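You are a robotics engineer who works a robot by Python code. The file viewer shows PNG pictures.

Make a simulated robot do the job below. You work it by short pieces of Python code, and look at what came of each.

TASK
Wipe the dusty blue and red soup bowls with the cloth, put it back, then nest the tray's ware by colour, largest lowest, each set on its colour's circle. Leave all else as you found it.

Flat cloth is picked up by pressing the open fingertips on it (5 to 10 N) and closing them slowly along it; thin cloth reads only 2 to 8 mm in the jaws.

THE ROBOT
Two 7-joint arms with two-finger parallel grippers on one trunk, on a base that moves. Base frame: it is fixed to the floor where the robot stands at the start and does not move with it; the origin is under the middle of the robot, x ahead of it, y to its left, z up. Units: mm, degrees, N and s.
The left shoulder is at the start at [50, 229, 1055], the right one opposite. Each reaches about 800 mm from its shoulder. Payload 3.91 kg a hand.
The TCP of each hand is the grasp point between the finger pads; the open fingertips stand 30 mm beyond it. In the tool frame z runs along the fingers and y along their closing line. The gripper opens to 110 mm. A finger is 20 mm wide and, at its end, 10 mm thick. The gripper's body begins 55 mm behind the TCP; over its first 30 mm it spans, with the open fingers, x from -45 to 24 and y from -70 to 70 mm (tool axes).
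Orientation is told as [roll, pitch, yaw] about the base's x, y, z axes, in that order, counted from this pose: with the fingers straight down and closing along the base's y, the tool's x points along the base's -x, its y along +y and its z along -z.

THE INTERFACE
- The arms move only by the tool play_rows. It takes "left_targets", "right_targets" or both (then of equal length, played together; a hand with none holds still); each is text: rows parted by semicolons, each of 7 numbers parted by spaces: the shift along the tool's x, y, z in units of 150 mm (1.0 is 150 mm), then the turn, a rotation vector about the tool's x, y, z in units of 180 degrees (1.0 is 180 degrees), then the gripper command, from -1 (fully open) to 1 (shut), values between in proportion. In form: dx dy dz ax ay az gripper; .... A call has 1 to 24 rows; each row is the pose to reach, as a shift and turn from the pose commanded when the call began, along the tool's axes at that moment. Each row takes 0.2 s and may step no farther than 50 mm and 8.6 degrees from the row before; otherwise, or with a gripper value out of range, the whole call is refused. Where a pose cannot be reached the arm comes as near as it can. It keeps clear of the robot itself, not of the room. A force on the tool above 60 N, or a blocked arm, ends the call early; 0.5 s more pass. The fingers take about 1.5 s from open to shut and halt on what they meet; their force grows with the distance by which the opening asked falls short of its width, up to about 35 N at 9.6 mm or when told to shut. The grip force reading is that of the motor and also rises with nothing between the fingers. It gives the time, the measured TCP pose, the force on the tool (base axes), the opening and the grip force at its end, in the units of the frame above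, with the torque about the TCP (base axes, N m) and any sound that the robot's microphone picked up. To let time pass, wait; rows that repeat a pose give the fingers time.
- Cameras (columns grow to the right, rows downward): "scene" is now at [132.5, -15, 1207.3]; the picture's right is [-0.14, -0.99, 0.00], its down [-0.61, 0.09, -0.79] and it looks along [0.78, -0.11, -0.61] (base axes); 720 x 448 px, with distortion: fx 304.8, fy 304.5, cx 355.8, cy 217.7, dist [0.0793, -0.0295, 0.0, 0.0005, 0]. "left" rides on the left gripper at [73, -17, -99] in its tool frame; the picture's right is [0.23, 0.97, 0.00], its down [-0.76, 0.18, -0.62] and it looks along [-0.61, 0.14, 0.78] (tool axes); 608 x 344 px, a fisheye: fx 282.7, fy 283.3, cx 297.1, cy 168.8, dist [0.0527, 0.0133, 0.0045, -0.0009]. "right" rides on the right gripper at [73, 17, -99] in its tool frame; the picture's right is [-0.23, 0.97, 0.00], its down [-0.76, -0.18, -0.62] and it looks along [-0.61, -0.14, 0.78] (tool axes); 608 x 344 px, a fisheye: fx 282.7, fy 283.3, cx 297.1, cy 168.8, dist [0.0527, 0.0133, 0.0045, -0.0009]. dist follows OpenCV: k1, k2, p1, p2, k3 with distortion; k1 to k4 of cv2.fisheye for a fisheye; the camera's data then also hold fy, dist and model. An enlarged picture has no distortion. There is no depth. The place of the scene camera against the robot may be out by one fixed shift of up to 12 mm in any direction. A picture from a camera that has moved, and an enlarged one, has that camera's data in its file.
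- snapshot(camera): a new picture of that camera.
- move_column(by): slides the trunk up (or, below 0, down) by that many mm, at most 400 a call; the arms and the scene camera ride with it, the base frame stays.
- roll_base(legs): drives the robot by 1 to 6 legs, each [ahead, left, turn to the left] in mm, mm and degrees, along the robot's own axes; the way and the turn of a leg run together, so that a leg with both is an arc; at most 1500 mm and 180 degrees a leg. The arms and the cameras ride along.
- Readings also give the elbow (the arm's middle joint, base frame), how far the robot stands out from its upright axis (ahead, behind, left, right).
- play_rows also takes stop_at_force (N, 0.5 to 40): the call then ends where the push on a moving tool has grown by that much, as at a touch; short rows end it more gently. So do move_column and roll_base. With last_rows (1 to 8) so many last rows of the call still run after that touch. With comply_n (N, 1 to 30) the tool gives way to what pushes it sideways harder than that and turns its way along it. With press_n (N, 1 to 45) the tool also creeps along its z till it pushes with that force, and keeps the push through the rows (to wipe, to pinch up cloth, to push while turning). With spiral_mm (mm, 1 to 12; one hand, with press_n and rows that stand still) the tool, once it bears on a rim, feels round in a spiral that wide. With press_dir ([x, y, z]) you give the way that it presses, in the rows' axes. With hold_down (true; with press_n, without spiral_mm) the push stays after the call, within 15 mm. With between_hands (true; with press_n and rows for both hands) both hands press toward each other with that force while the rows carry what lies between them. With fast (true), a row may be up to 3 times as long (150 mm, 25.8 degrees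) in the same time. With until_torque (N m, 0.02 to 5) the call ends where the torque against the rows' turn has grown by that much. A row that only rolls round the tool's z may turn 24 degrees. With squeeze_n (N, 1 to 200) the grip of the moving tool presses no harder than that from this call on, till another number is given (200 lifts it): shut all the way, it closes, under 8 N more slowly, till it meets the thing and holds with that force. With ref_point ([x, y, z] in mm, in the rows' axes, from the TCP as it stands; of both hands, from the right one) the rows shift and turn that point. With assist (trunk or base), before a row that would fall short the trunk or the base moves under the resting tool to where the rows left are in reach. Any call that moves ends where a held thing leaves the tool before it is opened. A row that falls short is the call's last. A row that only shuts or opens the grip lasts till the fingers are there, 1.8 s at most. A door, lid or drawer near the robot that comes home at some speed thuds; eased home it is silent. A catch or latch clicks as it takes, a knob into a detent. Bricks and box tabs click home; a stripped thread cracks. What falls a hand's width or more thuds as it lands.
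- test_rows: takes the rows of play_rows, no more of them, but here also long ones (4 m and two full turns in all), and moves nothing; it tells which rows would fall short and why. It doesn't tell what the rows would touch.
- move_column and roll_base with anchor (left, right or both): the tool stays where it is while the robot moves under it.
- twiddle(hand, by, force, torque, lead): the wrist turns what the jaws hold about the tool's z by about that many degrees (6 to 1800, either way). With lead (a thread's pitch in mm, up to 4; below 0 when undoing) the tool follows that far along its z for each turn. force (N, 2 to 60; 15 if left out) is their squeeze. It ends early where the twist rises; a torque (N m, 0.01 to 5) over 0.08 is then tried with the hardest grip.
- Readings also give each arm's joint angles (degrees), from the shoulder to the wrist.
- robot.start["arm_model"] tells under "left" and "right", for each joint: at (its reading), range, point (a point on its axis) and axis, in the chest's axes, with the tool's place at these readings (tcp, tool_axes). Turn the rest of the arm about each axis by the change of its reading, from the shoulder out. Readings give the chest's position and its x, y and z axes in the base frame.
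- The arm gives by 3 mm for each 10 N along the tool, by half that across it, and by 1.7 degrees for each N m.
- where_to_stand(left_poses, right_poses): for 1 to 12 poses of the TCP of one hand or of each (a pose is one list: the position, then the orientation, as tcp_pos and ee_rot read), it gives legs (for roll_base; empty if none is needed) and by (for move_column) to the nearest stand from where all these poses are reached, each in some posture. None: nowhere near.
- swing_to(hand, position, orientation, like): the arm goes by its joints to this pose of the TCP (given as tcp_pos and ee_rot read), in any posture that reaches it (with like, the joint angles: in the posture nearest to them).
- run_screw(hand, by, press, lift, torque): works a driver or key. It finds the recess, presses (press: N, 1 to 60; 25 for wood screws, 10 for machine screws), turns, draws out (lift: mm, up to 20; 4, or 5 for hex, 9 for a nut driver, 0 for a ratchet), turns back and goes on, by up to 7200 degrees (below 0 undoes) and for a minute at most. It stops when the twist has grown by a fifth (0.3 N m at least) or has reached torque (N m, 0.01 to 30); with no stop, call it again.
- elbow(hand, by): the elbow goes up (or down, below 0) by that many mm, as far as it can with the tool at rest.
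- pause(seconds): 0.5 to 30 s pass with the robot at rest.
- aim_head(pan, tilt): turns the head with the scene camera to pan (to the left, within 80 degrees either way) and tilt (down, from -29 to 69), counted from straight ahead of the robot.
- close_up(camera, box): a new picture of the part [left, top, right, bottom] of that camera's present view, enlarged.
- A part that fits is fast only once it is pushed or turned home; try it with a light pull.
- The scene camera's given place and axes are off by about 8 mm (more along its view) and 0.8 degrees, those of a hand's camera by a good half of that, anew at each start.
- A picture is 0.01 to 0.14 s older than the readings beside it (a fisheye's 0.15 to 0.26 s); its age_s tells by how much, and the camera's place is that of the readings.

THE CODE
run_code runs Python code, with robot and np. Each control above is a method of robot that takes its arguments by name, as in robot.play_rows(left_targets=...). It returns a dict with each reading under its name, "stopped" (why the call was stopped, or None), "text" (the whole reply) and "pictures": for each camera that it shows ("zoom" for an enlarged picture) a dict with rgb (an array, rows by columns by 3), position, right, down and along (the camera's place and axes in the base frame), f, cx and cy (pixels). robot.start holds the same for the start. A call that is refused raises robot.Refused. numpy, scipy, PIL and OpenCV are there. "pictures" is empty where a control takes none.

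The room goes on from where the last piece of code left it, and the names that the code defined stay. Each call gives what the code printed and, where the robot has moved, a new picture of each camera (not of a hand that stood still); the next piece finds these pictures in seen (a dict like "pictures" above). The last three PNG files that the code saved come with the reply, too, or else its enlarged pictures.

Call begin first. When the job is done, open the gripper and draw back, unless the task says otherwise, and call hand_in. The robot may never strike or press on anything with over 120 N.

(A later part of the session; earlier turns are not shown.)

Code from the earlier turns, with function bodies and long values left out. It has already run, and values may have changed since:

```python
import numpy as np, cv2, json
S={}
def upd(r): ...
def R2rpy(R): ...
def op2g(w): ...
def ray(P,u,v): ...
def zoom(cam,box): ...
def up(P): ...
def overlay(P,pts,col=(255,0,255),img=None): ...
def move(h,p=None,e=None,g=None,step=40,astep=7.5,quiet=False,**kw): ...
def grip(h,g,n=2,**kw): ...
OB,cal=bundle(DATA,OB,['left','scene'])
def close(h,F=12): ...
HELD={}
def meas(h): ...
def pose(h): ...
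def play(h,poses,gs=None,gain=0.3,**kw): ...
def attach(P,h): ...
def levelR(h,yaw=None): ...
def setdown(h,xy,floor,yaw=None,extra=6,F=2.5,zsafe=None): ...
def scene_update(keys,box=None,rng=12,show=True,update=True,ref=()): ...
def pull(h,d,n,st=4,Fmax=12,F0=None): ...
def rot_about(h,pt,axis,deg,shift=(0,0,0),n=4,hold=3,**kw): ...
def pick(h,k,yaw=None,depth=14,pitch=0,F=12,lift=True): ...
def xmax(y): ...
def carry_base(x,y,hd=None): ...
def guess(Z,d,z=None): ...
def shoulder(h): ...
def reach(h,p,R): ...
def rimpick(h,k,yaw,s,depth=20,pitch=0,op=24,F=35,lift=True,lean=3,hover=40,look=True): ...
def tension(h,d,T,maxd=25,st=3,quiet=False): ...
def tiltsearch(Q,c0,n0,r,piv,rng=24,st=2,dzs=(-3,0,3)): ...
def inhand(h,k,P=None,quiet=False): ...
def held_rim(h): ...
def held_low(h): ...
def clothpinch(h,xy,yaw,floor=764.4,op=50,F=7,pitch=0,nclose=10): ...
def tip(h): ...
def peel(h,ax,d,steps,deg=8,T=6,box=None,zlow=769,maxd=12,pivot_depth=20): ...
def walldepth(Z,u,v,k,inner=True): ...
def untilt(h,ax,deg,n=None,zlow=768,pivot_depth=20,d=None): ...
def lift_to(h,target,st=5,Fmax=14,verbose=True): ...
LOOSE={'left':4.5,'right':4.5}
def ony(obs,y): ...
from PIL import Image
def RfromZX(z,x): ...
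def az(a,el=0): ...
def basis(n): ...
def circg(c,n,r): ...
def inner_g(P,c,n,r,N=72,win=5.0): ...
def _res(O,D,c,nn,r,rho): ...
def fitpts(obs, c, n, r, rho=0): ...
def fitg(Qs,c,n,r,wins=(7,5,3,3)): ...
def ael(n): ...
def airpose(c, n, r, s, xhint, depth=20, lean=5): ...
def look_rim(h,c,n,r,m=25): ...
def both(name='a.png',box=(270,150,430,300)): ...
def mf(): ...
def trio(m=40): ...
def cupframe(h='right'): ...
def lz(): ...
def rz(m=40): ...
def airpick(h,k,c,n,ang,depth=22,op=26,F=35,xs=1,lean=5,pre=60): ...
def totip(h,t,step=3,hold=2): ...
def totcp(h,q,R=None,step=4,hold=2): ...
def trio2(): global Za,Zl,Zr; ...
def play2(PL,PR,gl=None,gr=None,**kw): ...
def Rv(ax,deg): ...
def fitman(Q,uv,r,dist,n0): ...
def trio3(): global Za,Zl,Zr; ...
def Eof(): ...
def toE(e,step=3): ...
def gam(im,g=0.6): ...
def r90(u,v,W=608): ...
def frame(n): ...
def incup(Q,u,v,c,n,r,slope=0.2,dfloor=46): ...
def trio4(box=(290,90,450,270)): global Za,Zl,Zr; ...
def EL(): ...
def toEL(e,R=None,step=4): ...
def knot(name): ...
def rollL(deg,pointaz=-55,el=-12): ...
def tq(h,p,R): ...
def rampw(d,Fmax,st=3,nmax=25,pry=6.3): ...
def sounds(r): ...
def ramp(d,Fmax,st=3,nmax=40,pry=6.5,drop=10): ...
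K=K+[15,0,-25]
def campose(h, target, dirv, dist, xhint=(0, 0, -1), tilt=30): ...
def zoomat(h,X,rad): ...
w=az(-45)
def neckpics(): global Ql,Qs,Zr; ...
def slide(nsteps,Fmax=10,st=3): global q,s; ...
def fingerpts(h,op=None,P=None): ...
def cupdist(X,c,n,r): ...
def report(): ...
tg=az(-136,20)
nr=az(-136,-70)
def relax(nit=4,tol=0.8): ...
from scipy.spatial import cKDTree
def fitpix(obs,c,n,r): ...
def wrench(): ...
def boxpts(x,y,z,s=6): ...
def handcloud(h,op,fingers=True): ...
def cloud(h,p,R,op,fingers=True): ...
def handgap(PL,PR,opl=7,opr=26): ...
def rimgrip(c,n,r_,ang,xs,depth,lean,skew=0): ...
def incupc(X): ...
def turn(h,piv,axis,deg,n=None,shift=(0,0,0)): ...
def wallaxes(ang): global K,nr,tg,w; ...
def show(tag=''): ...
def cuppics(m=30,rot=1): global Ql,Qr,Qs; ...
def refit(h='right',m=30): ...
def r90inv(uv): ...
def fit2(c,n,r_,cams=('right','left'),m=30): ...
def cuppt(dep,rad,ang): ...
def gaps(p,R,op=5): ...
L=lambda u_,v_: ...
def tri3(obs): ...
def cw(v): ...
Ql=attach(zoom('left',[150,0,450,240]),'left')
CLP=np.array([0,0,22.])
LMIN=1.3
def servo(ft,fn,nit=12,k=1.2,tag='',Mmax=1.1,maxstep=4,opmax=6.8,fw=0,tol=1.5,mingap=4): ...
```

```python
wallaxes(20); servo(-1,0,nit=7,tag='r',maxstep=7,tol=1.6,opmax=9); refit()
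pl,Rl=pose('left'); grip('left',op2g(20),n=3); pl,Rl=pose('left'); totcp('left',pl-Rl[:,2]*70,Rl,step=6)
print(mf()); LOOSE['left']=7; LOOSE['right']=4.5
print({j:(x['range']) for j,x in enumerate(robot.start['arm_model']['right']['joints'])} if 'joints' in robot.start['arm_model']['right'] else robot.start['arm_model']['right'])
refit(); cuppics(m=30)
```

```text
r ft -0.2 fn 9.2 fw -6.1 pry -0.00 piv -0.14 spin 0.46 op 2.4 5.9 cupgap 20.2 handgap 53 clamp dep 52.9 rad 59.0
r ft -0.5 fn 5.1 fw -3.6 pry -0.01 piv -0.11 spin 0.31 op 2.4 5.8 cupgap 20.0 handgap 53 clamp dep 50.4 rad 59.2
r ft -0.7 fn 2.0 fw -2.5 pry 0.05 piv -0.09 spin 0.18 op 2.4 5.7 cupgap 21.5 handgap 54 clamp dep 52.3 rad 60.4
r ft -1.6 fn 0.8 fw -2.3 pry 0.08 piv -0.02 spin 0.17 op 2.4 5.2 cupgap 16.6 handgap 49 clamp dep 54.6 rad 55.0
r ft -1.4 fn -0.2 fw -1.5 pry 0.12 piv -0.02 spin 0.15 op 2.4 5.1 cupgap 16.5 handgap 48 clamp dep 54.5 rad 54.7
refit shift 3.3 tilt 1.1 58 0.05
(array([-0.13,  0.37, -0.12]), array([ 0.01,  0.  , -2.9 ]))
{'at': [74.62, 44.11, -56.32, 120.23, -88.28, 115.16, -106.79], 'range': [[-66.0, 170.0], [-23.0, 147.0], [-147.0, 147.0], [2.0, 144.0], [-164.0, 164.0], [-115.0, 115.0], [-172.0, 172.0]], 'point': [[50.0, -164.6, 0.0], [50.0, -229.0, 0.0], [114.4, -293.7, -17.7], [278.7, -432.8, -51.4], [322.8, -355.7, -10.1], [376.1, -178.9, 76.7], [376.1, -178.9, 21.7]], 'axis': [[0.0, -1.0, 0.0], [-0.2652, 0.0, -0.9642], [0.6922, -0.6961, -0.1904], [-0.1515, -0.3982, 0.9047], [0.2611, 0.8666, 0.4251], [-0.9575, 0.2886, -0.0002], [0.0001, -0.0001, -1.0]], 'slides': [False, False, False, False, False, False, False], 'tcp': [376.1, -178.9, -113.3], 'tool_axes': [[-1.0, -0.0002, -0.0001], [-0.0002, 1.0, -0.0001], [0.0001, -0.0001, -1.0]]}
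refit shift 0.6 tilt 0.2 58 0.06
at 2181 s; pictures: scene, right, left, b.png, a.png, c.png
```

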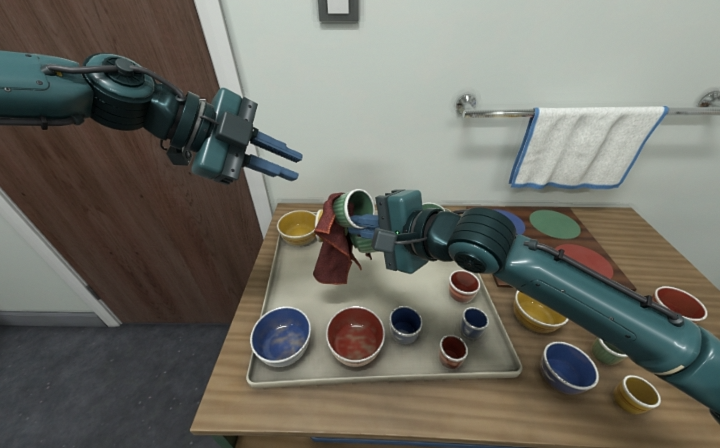

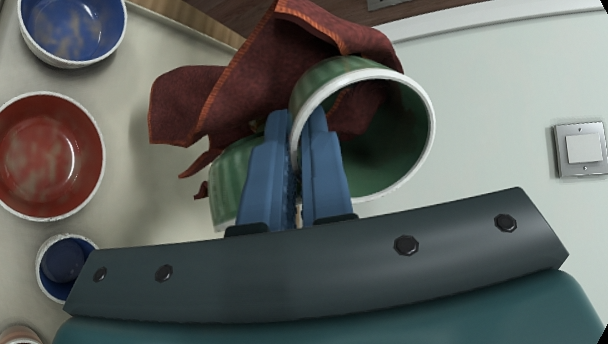

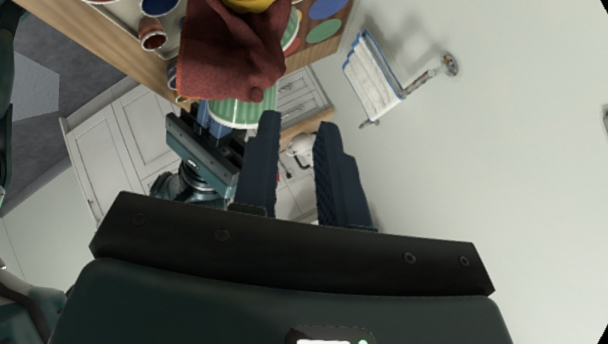

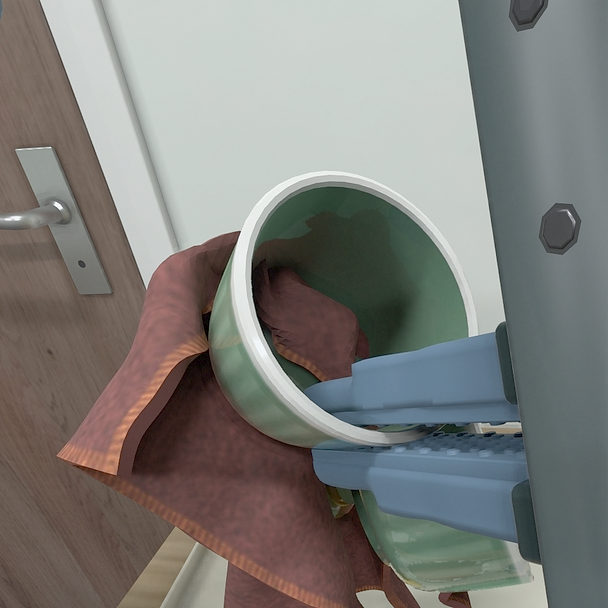

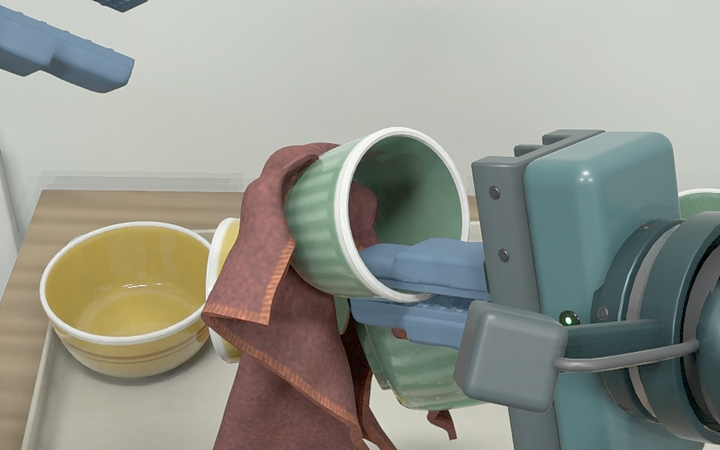

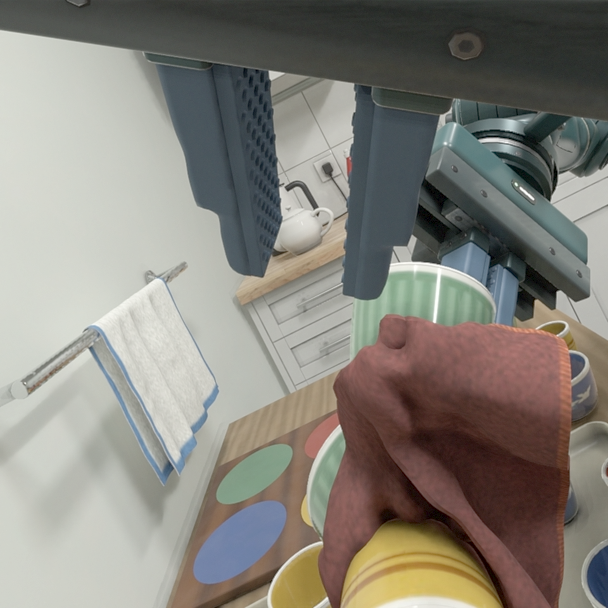

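```python
pl,Rl=pose('left'); Rw=rollL(0,-35,-15); 
r=move('left',[560,130,1090],Rw,step=20,astep=6)
c,n=cupframe(); ax=np.cross(n,[0,0,1.]); ang_=np.degrees(np.arccos(n[2])); 
turn('right',c-30*n,ax/np.linalg.norm(ax),ang_-3); print(R2rpy(pose('right')[1]),S['right_joint angles'])
c,n=cupframe(); turn('right',c,[0,0,1],75,shift=[0,-15,0]); print(R2rpy(pose('right')[1]),S['right_joint angles'])
upd(robot.pause(seconds=4)); refit(); c,n=cupframe(); print(c,ael(n),mf())
Qs=zoomat('scene',c-[0,0,90],125); Image.fromarray(gam(Qs['rgb'])).save('a.png')
Qr=look_rim('right',c,n,30.5,m=30); Image.fromarray(gam(up(Qr))).save('b.png')
```

```text
left p=[568.2, 127.6, 1089.5] rot=[6.8, -74.6, -43.9] F=[0.3, 0.5, -0.1] open=20.3 gf=0.1
  !! SHORT by 8.6 mm 3.0 deg ['left hand out of reach, approached as far as the arm can: row 12 (row 12: joint 4 at its end (1 is at the shoulder); short by 9.0 mm and 3.0 degrees)', "left joints allow a turn about the tool's z of: [270.0, -90.0]"]
[ 12.12  -0.   -50.5 ] [76.1, 13.5, -65.1, 86.4, 68.5, -99.2, 116.1]
[12.12 -0.   24.5 ] [79.9, 11.3, -65.4, 65.9, 82.0, -100.3, 27.8]
refit shift 0.3 tilt 0.2 62 0.07
[ 694.45  -55.13 1073.1 ] [-56.1  87.1] (array([-0.12,  0.2 ,  0.14]), array([-0.22, -0.01, -3.21]))
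at 2201 s; pictures: scene, right, left, a.png, b.png
```

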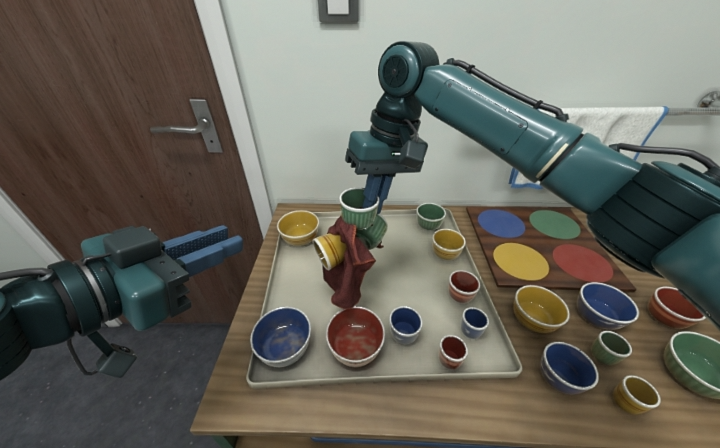

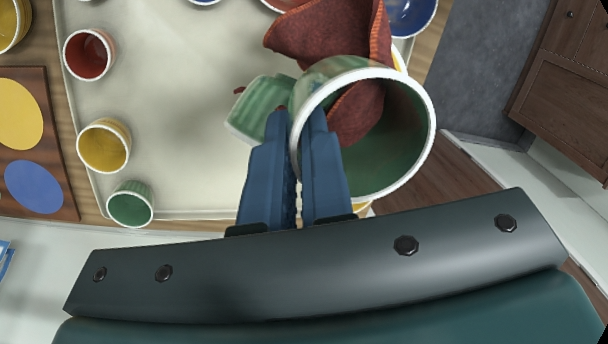

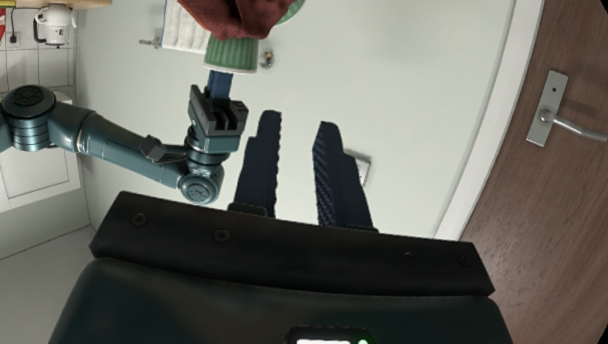

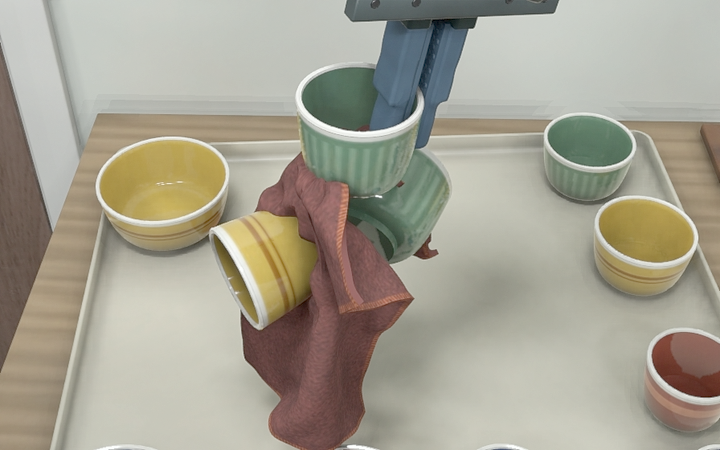

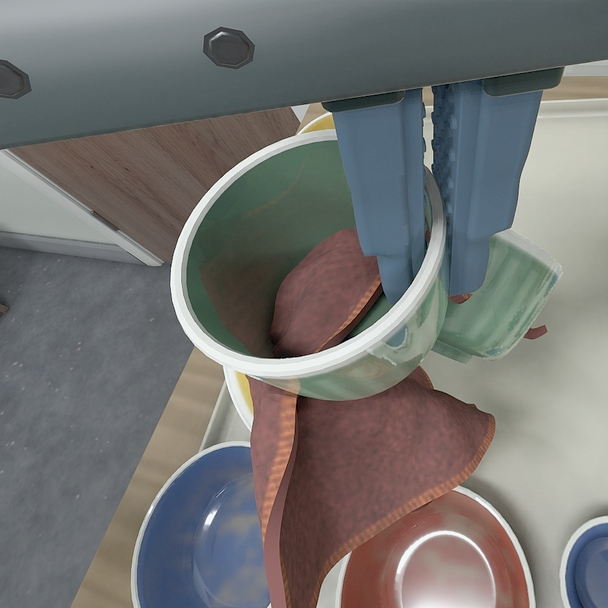

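```python
uvY=[(213,233),(232,250),(250,283),(262,315),(257,328),(240,305),(222,270),(212,245)]
o,d=ray(Qs,237,280); c0=o+d*540; print(c0)
cY,nY,e=fitpix([(Qs,uvY)],c0,az(115,-10),30.5); print(cY,ael(nY),e)
t,Rg=rimgrip(cY,nY,30.5,0,-1,22,6); pre=t-95*Rg[:,2]; print(t,R2rpy(Rg),reach('left',pre,Rg),gaps(pre,Rg,26),gaps(t,Rg,26),tq('left',pre,Rg))
```

```text
[666.26  12.5  970.31]
[675.94  14.04 958.67] [122.   -5.9] 0.3722299176061514
[670.07  23.45 988.73] [  89.89    0.   -148.04] 388.987529991376 (114, 156) (23, 65) every row is in reach
at 2201 s; pictures: scene
```

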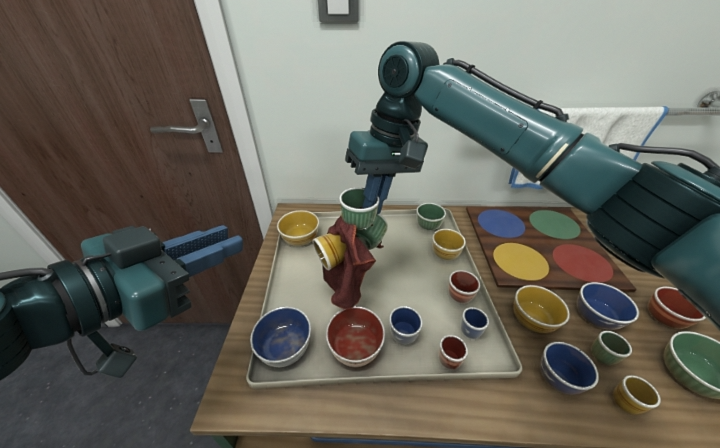

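```python
r=move('left',pre,Rg,g=op2g(26),step=15,astep=6); print(S['left_joint angles']); upd(robot.pause(seconds=1))
Q=look_rim('left',cY,nY,30.5,m=45); c1,n1,N,e=fitg([Q],cY,nY,30.5,wins=(20,14,10,7,5,3)); print(c1,ael(n1),N,e)
Image.fromarray(gam(np.ascontiguousarray(np.rot90(overlay(Q,circg(c1,n1,30.5)),1)))).save('a.png')
```

```text
left p=[620.3, 104.0, 991.4] rot=[89.8, 0.0, -148.1] F=[-0.1, 0.0, -0.2] open=26.3 gf=0.0
[81.1, 62.6, -124.9, 108.7, -116.3, -38.1, 93.9]
[682.79  21.73 948.66] [121.3  -5.8] 72 0.030585532165978258
at 2206 s; pictures: scene, left, a.png
```

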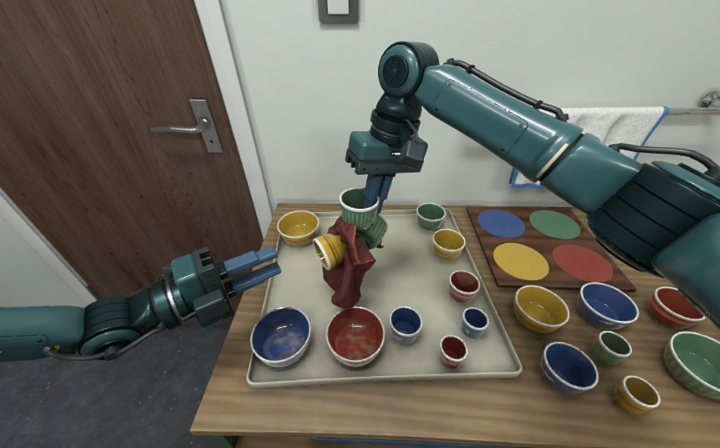

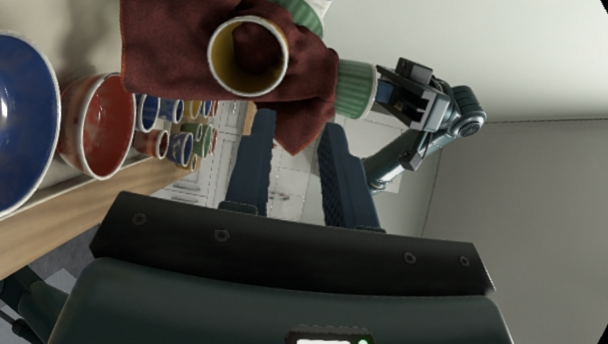

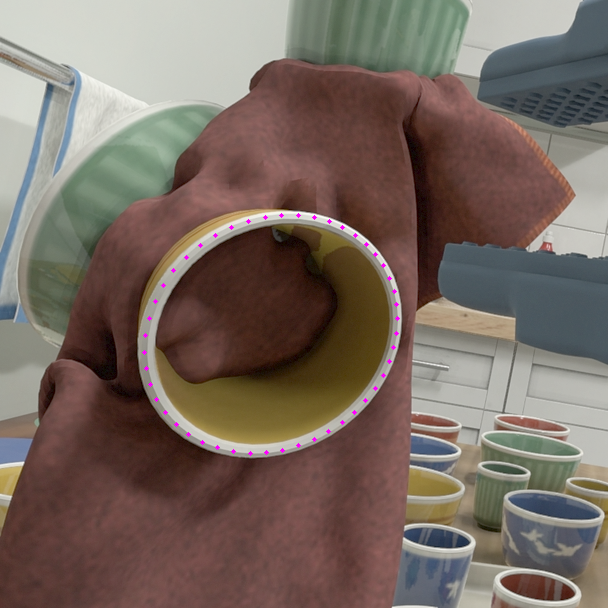

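```python
cY,nY=c1,n1; t,Rg=rimgrip(cY,nY,30.5,0,-1,30,8)
move('left',t-42*Rg[:,2],Rg,step=10,quiet=True); upd(robot.pause(seconds=0.5))
Q=look_rim('left',cY,nY,30.5,m=30); c1,n1,N,e=fitg([Q],cY,nY,30.5); print(c1,ael(n1),N,e); assert N>30 and e<0.15 and np.linalg.norm(c1-cY)<6
cY,nY=c1,n1; t,Rg=rimgrip(cY,nY,30.5,0,-1,30,8); print(gaps(t,Rg,26))
totcp('left',t,Rg,step=5); close('left',35)
p,R=pose('left'); HELD['left']={'k':'Y4','c':R.T@(cY-p),'n':R.T@nY,'p':p,'R':R}; refit('left'); print(mf())
c,n=cupframe('left'); Q=look_rim('left',c,n,30.5,m=45); Image.fromarray(gam(np.ascontiguousarray(np.rot90(Q['rgb'],1)))).save('a.png')
```

```text
[680.63  19.93 950.65] [122.6  -6.3] 63 0.04006801269518867
(20, 64)
left p=[678.4, 23.6, 980.2] rot=[88.4, 0.2, -147.3] F=[-0.3, 0.1, 0.4] open=4.7 gf=35.4
refit shift 2.9 tilt 0.5 60 0.03
(array([-0.01,  0.28, -0.01]), array([-0.02, -0.18, -2.35]))
at 2212 s; pictures: scene, left, a.png
```

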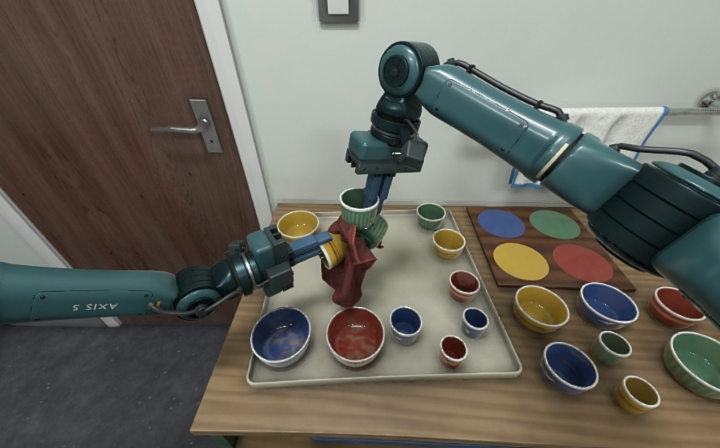

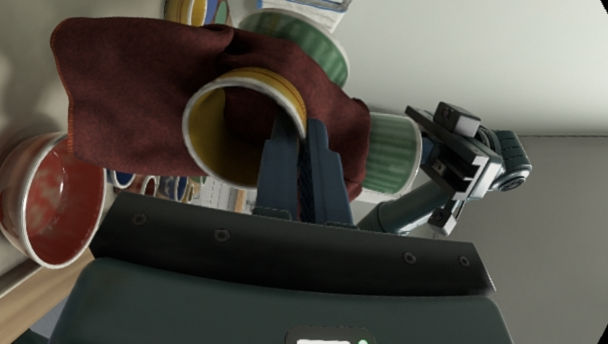

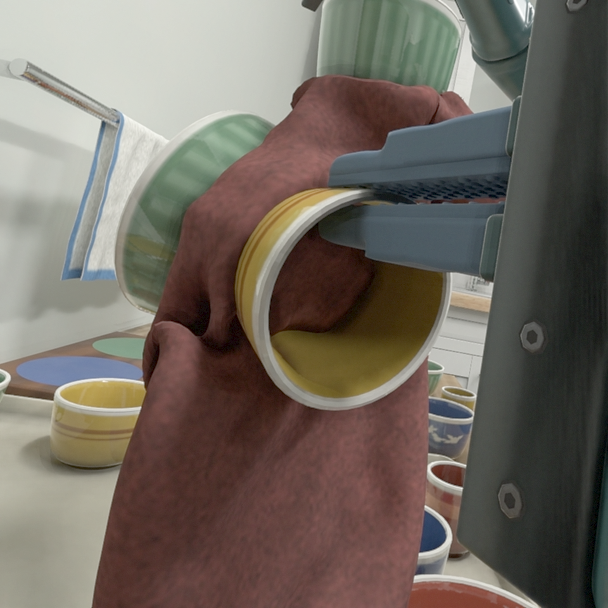

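```python
LOOSE['left']=LOOSE['right']=60
def cupcloud(c,n,r):
    return np.vstack([circg(c-d*n,n,r+2.3-0.185*d) for d in (0,8,16,24,32,40,48)]+[circg(c-52*n,n,x) for x in (r-11,r-20)])
def mcup(h):
    p,R=meas(h); H=HELD[h]; return p+R@H['c'],R@H['n'],OB[H['k']][3]
def sideaxes(s):
    global tg,nr,w,K
    c,n=cupframe(); s=np.array(s,float); s-=n*(s@n); s/=np.linalg.norm(s)
    tg=n+0.19*s; tg/=np.linalg.norm(tg); nr=s-0.19*n; nr/=np.linalg.norm(nr); w=np.cross(tg,nr); K=c-48*n+(OB[HELD['right']['k']][3]-7)*s
def bodies(h,dl=np.zeros(3)):
    p,R=meas(h); X=cloud(h,p,R,5)
    if HELD[h]: X=np.vstack([X,cupcloud(*mcup(h))])
    return X+dl
def gap2(dl=np.zeros(3)): return float(cKDTree(bodies('left',dl)).query(bodies('right'))[0].min())
def show(tag=''):
    f,M,R=wrench(); pl,Rl=meas('left'); Ml=np.array(S['left_torque'])
    cl,nl,rl=mcup('left') if HELD['left'] else (pl+Rl@CLP,np.zeros(3),0); v=cl-48*nl-K
    print(tag,'ft %.1f fn %.1f fw %.1f'%(f@tg,f@nr,f@w),'pry %.2f piv %.2f spin %.2f'%(M@R[:,0],M@R[:,1],M@R[:,2]),'| L M',(Rl.T@Ml).round(2),'op',S['left_opening'],S['right_opening'],'gap %.0f'%gap2(),'B-K t %.0f n %.0f w %.0f'%(v@tg,v@nr,v@w)); return f,M
def servo(ft,fn,nit=12,k=1.2,tag='',Mmax=1.1,maxstep=4,opmax=6.8,fw=0,tol=1.5,mingap=6,lmax=6.8):
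    for i in range(nit):
        f,M=show(tag); e=ft*tg+fn*nr+fw*w-f
        if np.linalg.norm(e)<tol: return True
        if np.linalg.norm(M)>Mmax or S['right_opening']>opmax or S['left_opening']<LMIN or (HELD['left'] and S['left_opening']>lmax): print('limit'); return False
        dl=e*k; dl*=min(1,maxstep/np.linalg.norm(dl)); p,R=pose('left')
        g0=gap2(); g1=gap2(dl)
        if g1<mingap and g1<g0: print('near',g1); return False
        r=play('left',[(p+dl,R)]*2,gain=0)
        if r['stopped']: print(r['stopped']); return False
    return True
sideaxes(az(88)); print(K); show()
p,R=pose('left'); totcp('left',p+[0,25,12],R,step=4); show()
p,R=pose('left'); totcp('left',p+[0,14,20],R,step=4); show()
def twopics():
    global Qs,Qr,Ql
    c,n=cupframe(); cl,nl=cupframe('left') if HELD['left'] else (tip('left'),np.zeros(3))
    Qs=zoomat('scene',(c-40*n+cl-40*nl)/2,100); Image.fromarray(gam(Qs['rgb'])).save('a.png')
    Qr=look_rim('right',c-10*n,n,OB[HELD['right']['k']][3],m=45); Image.fromarray(gam(up(Qr))).save('b.png')
    Ql=attach(zoom('left',[150,0,430,240]),'left'); Image.fromarray(gam(np.ascontiguousarray(np.rot90(Ql['rgb'],1)))).save('c.png')
twopics()
```

```text
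[ 693.93  -29.63 1026.13]
 ft -1.3 fn -0.1 fw -0.3 pry 0.09 piv 0.02 spin 0.00 | L M [0.08 0.01 0.01] op 4.7 4.6 gap 41 B-K t -66 n 18 w -15
 ft -2.1 fn 1.6 fw -0.2 pry 0.07 piv 0.05 spin 0.01 | L M [-0.   -0.07  0.02] op 4.7 4.6 gap 43 B-K t -49 n 39 w -13
 ft -1.2 fn 2.9 fw 0.3 pry 0.00 piv -0.02 spin -0.07 | L M [ 0.07 -0.08  0.  ] op 4.7 4.7 gap 41 B-K t -28 n 50 w -13
at 2219 s; pictures: scene, left, a.png, b.png, c.png
```

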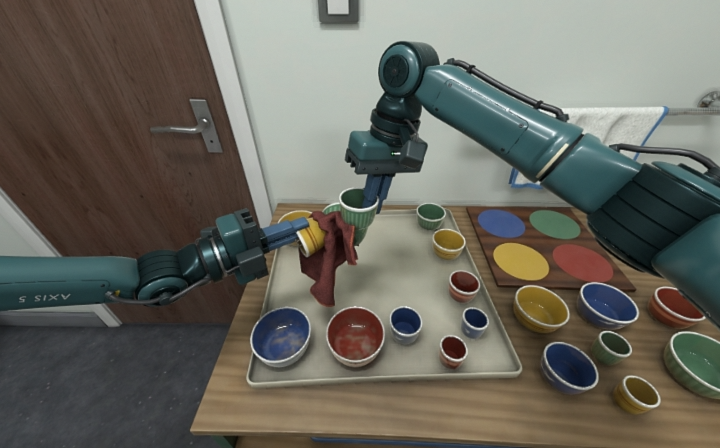

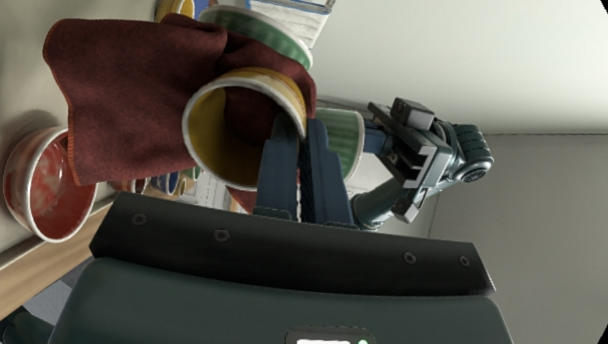

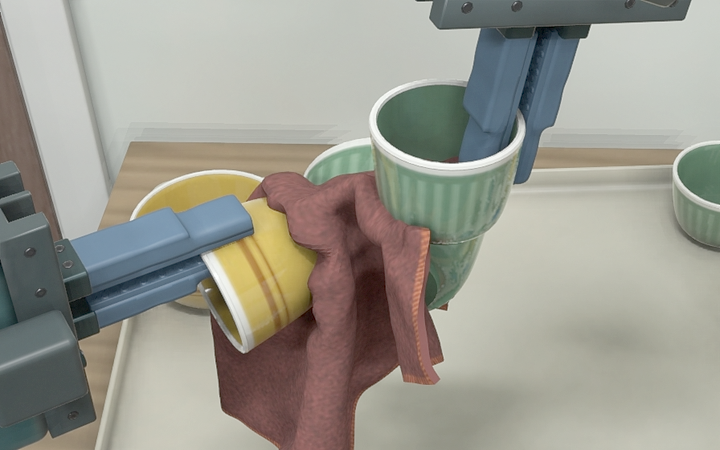

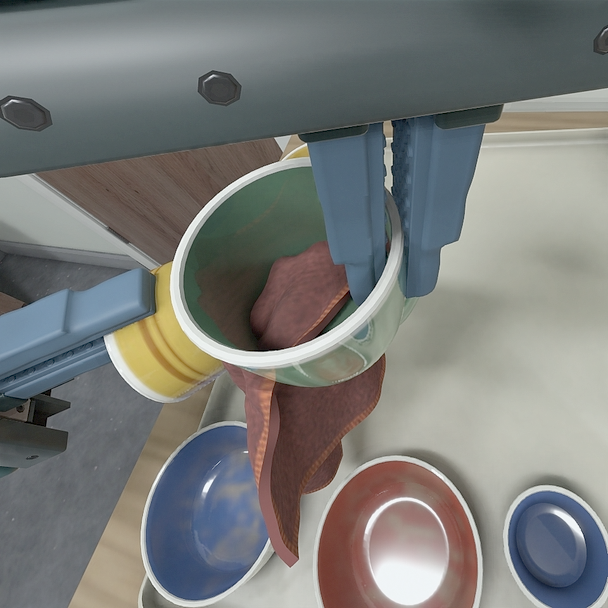

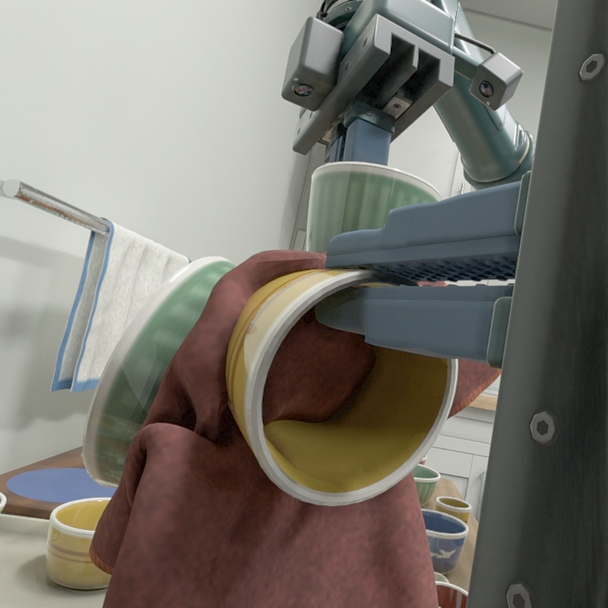

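```python
ok=servo(0,8,nit=6,tag='a') and servo(2,14,nit=7,tag='b'); twopics()
```

```text
a ft -1.3 fn 3.0 fw 0.2 pry 0.02 piv -0.00 spin -0.05 | L M [ 0.07 -0.08  0.  ] op 4.7 4.7 gap 41 B-K t -28 n 50 w -13
a ft -1.4 fn 4.8 fw 0.8 pry -0.04 piv 0.02 spin -0.10 | L M [ 0.03 -0.14  0.05] op 4.7 4.7 gap 41 B-K t -26 n 52 w -13
a ft -0.9 fn 6.9 fw 0.4 pry -0.07 piv 0.04 spin -0.13 | L M [ 0.04 -0.17  0.04] op 4.7 4.7 gap 42 B-K t -25 n 54 w -14
b ft -0.9 fn 6.6 fw 0.8 pry -0.07 piv 0.01 spin -0.09 | L M [ 0.03 -0.19  0.01] op 4.7 4.7 gap 42 B-K t -25 n 54 w -14
b ft -0.9 fn 8.6 fw 1.0 pry -0.14 piv 0.01 spin -0.14 | L M [ 0.01 -0.26 -0.02] op 4.7 4.7 gap 44 B-K t -23 n 58 w -15
b ft -0.8 fn 11.4 fw 1.2 pry -0.16 piv 0.04 spin -0.16 | L M [ 0.02 -0.29  0.01] op 4.7 4.7 gap 44 B-K t -21 n 59 w -14
b ft -0.4 fn 11.2 fw 0.4 pry -0.16 piv -0.05 spin -0.05 | L M [ 0.08 -0.33 -0.02] op 4.7 4.7 gap 46 B-K t -19 n 62 w -15
b ft 0.1 fn 13.3 fw 0.6 pry -0.24 piv -0.05 spin -0.13 | L M [ 0.08 -0.41 -0.  ] op 4.7 4.7 gap 46 B-K t -16 n 64 w -15
b ft 0.2 fn 11.9 fw -0.2 pry -0.18 piv -0.12 spin -0.06 | L M [ 0.11 -0.32  0.02] op 4.7 4.6 gap 47 B-K t -14 n 65 w -16
b ft -0.2 fn 11.8 fw 0.4 pry -0.16 piv -0.05 spin -0.04 | L M [ 0.03 -0.31  0.01] op 4.7 4.6 gap 51 B-K t -11 n 69 w -16
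at 2235 s; pictures: scene, right, left, a.png, b.png, c.png
```

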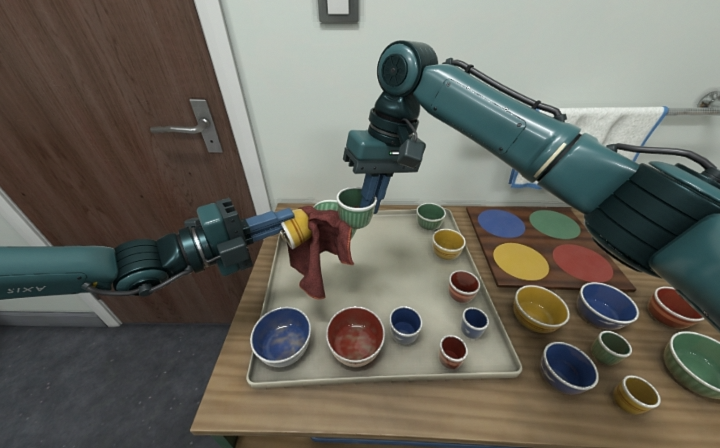

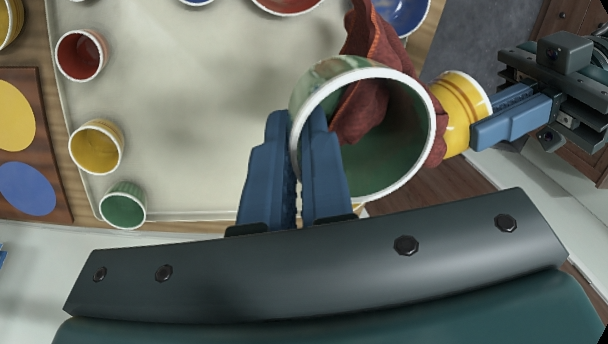

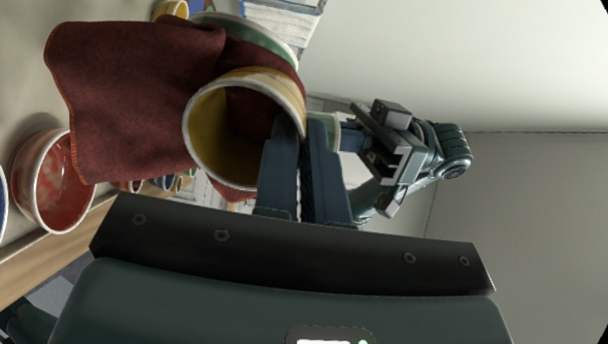

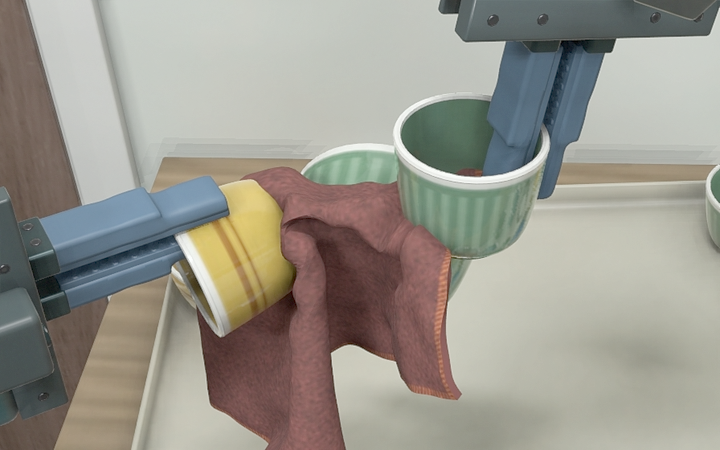

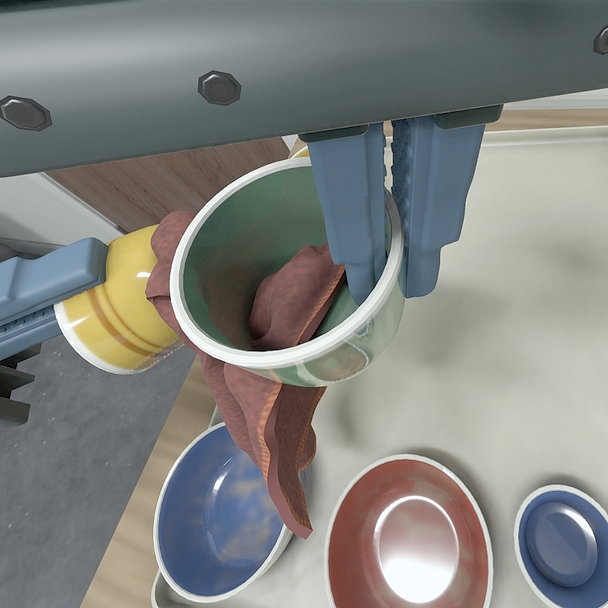

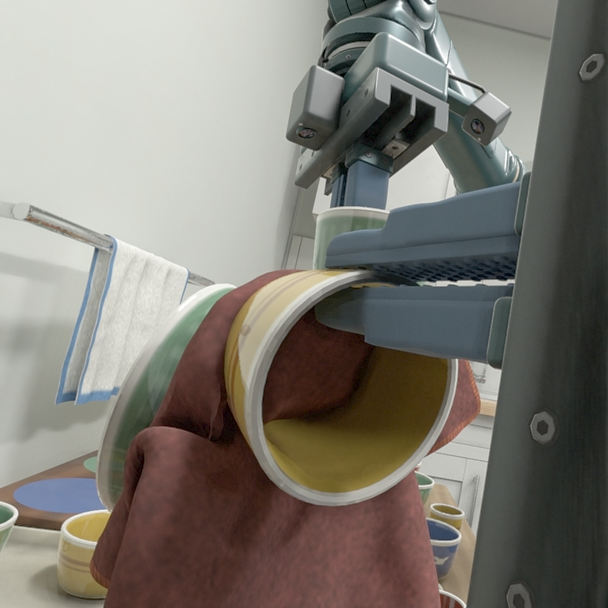

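```python
cl,nl=cupframe('left'); pB=cl-52*nl+[0,0,15]
turn('left',pB,[0,0,1],-26); show()
cl,nl=cupframe('left'); pB=cl-52*nl+[0,0,15]; ax=np.cross(nl,[0,0,1.]); turn('left',pB,ax/np.linalg.norm(ax),15); print(ael(cupframe('left')[1]))
ok=servo(3,16,nit=8,tag='a'); refit(); refit('left'); twopics()
```

```text
ft -0.3 fn 14.8 fw 1.0 pry -0.17 piv -0.07 spin -0.00 | L M [-0.01  0.12 -0.04] op 4.7 4.6 gap 59 B-K t -9 n 71 w -19
[96.4  8.2]
a ft -0.4 fn 13.1 fw 0.4 pry -0.19 piv -0.07 spin -0.02 | L M [-0.22  0.08 -0.07] op 4.7 4.6 gap 61 B-K t -6 n 75 w -18
a ft -0.0 fn 14.2 fw 0.3 pry -0.19 piv -0.04 spin -0.05 | L M [-0.25  0.04 -0.06] op 4.7 4.6 gap 63 B-K t -4 n 77 w -19
a ft 0.7 fn 16.0 fw 0.6 pry -0.26 piv -0.08 spin -0.04 | L M [-0.28  0.04 -0.08] op 4.7 4.7 gap 63 B-K t -1 n 78 w -18
a ft 1.1 fn 15.6 fw 0.4 pry -0.28 piv -0.08 spin -0.02 | L M [-0.27  0.06 -0.09] op 4.7 4.6 gap 63 B-K t 0 n 77 w -19
a ft 2.0 fn 16.6 fw 0.2 pry -0.29 piv -0.10 spin 0.01 | L M [-0.23  0.02 -0.01] op 4.7 4.6 gap 63 B-K t 4 n 78 w -19
refit shift 0.2 tilt 0.3 62 0.07
refit shift 7.1 tilt 3.5 58 0.12
at 2249 s; pictures: scene, left, a.png, b.png, c.png
```

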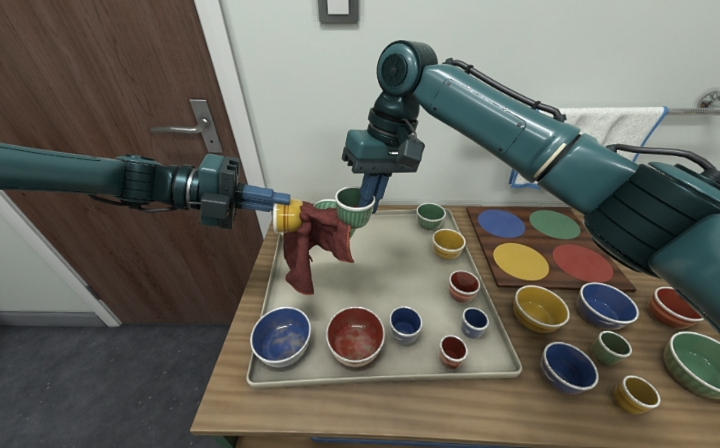

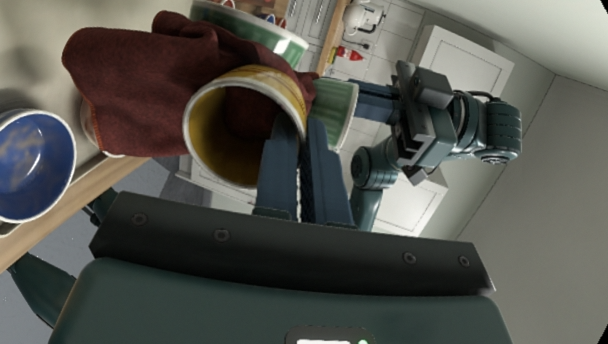

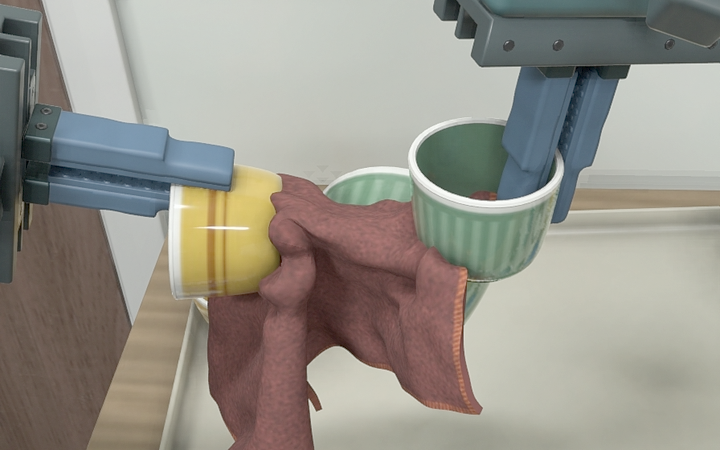

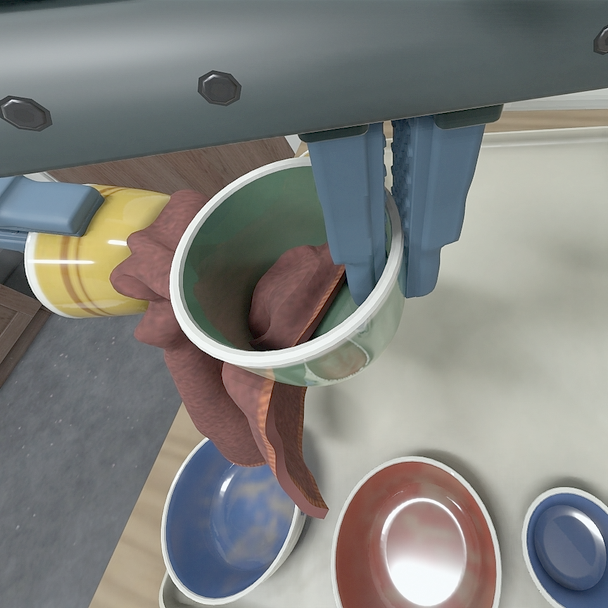

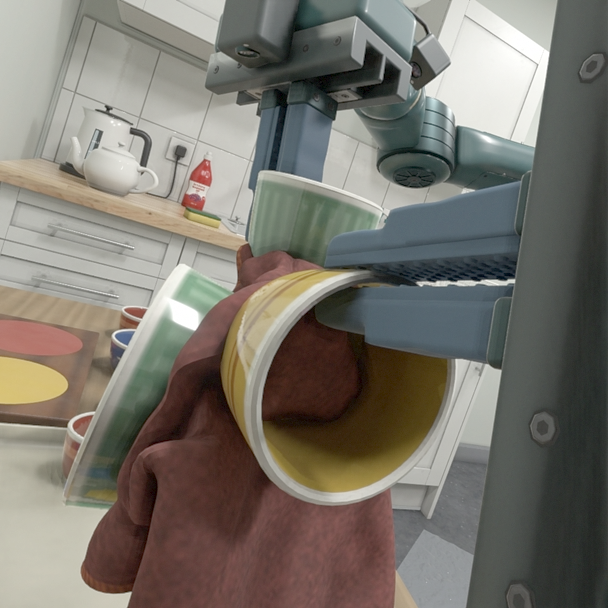

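```python
def swing(dth,T,frac=0.5,nreg=3,Mmax=1.05,tag=''):
    # swing the left hand about K by dth (toward the mouth); keep tension T
    p,R=pose('left'); cl,nl=cupframe('left') if HELD['left'] else (p+R@CLP,np.zeros(3)); B=cl-52*nl
    ax=np.cross(nr,tg); B2=K+Rv(ax,dth)@(B-K); Q_=Rv(ax,dth*frac); p2=B2+Q_@(p-B); R2=Q_@R
    if dth: totcp('left',p2,R2,step=3)
    for i in range(nreg):
        f,M=show(tag); F=np.linalg.norm(f)
        if np.linalg.norm(M)>Mmax or S['right_opening']>6.8 or (HELD['left'] and S['left_opening']>6.8) or gap2()<8: print('limit'); return False
        if abs(F-T)<1.5: break
        d=(B2-K)/np.linalg.norm(B2-K) if F<5 else f/F
        p,R=pose('left'); play('left',[(p+d*np.clip((T-F)*1.2,-4,4),R)]*2,gain=0)
    return True
for i in range(4):
    if not swing(7,15,tag=str(i)): break
twopics()
```

```text
0 ft 3.6 fn 16.1 fw 0.1 pry -0.35 piv -0.16 spin -0.00 | L M [-0.15 -0.01 -0.06] op 4.7 4.7 gap 66 B-K t 20 n 81 w -22
1 ft 5.5 fn 15.7 fw -0.3 pry -0.41 piv -0.23 spin -0.02 | L M [-0.16 -0.02 -0.09] op 4.7 4.7 gap 64 B-K t 29 n 80 w -23
1 ft 4.4 fn 13.1 fw 0.3 pry -0.30 piv -0.17 spin -0.03 | L M [-0.11  0.02 -0.01] op 4.7 4.7 gap 64 B-K t 29 n 79 w -24
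2 ft 4.9 fn 12.2 fw 0.1 pry -0.30 piv -0.16 spin -0.05 | L M [-0.06 -0.05 -0.05] op 4.7 4.6 gap 61 B-K t 39 n 76 w -25
2 ft 5.3 fn 13.1 fw -0.0 pry -0.29 piv -0.12 spin -0.04 | L M [-0.15 -0.07 -0.07] op 4.7 4.6 gap 62 B-K t 39 n 77 w -24
3 ft 5.4 fn 10.6 fw 0.4 pry -0.27 piv -0.11 spin -0.07 | L M [-0.07 -0.03 -0.04] op 4.7 4.6 gap 59 B-K t 48 n 73 w -23
3 ft 6.6 fn 13.4 fw 0.4 pry -0.29 piv -0.16 spin -0.07 | L M [-0.14  0.02 -0.02] op 4.7 4.7 gap 59 B-K t 50 n 75 w -23
at 2264 s; pictures: scene, left, a.png, b.png, c.png
```

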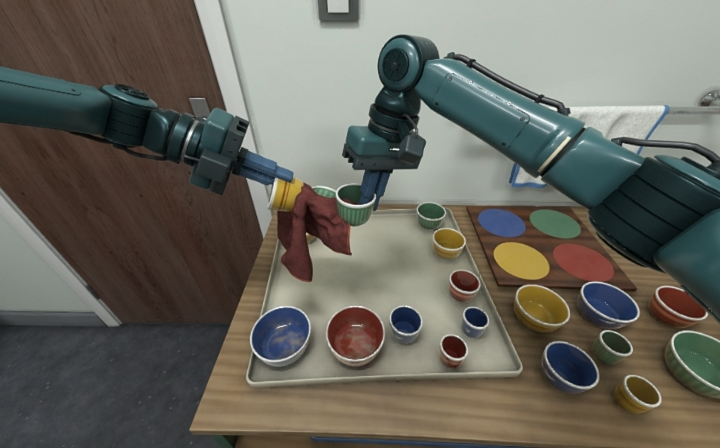

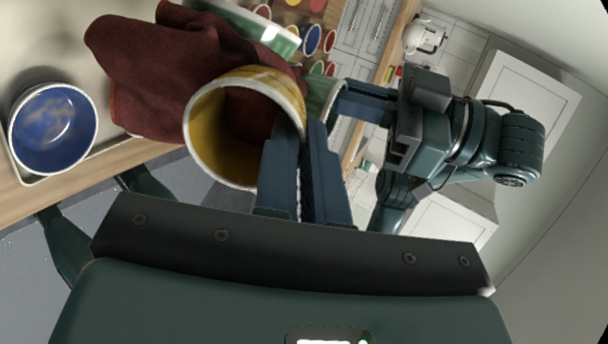

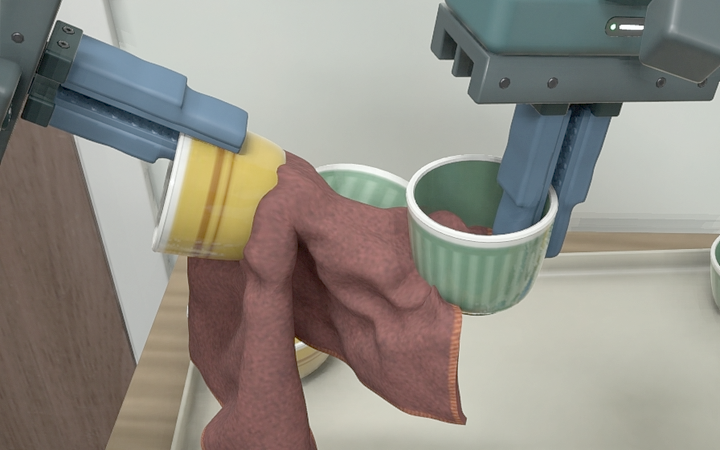

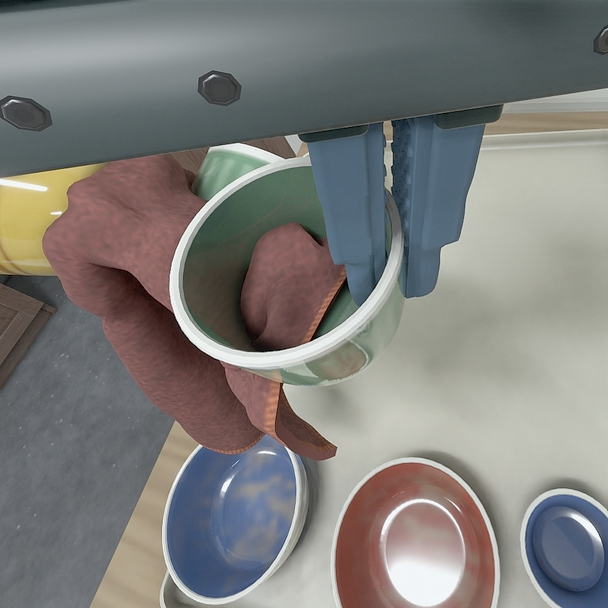

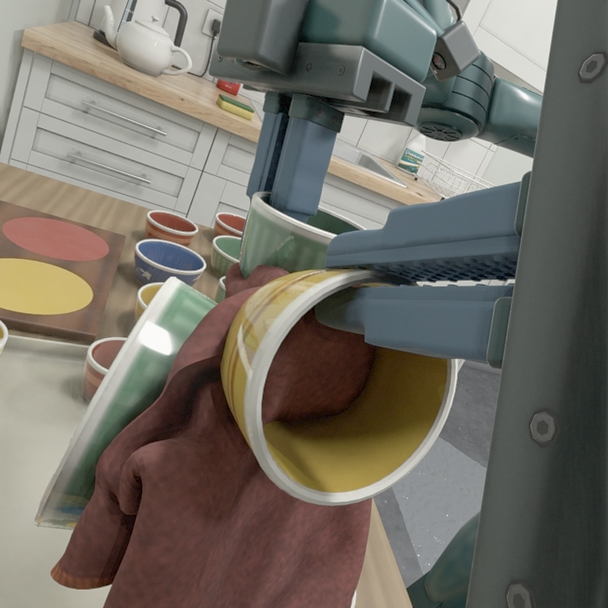

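```python
for i in range(3):
    if not swing(6,15,frac=0.7,tag=str(i),nreg=4): break
twopics()
```

```text
0 ft 5.7 fn 9.8 fw 0.0 pry -0.26 piv -0.12 spin -0.09 | L M [-0.07 -0.07 -0.04] op 4.7 4.6 gap 58 B-K t 54 n 71 w -24
0 ft 7.0 fn 12.0 fw -0.4 pry -0.31 piv -0.13 spin -0.03 | L M [-0.11 -0.05 -0.03] op 4.7 4.6 gap 58 B-K t 54 n 72 w -26
1 ft 5.7 fn 10.6 fw -0.5 pry -0.18 piv -0.14 spin 0.02 | L M [-0.1  -0.04 -0.01] op 4.7 4.6 gap 57 B-K t 55 n 71 w -28
1 ft 6.9 fn 12.4 fw -0.7 pry -0.25 piv -0.15 spin -0.01 | L M [-0.09 -0.06 -0.06] op 4.7 4.6 gap 60 B-K t 58 n 73 w -26
2 ft 6.2 fn 11.5 fw -0.5 pry -0.21 piv -0.15 spin 0.01 | L M [-0.08 -0.04 -0.02] op 4.7 4.6 gap 58 B-K t 58 n 72 w -28
2 ft 6.4 fn 12.0 fw -0.8 pry -0.20 piv -0.11 spin 0.01 | L M [-0.12 -0.07 -0.01] op 4.7 4.6 gap 59 B-K t 58 n 73 w -29
at 2275 s; pictures: scene, left, a.png, b.png, c.png
```

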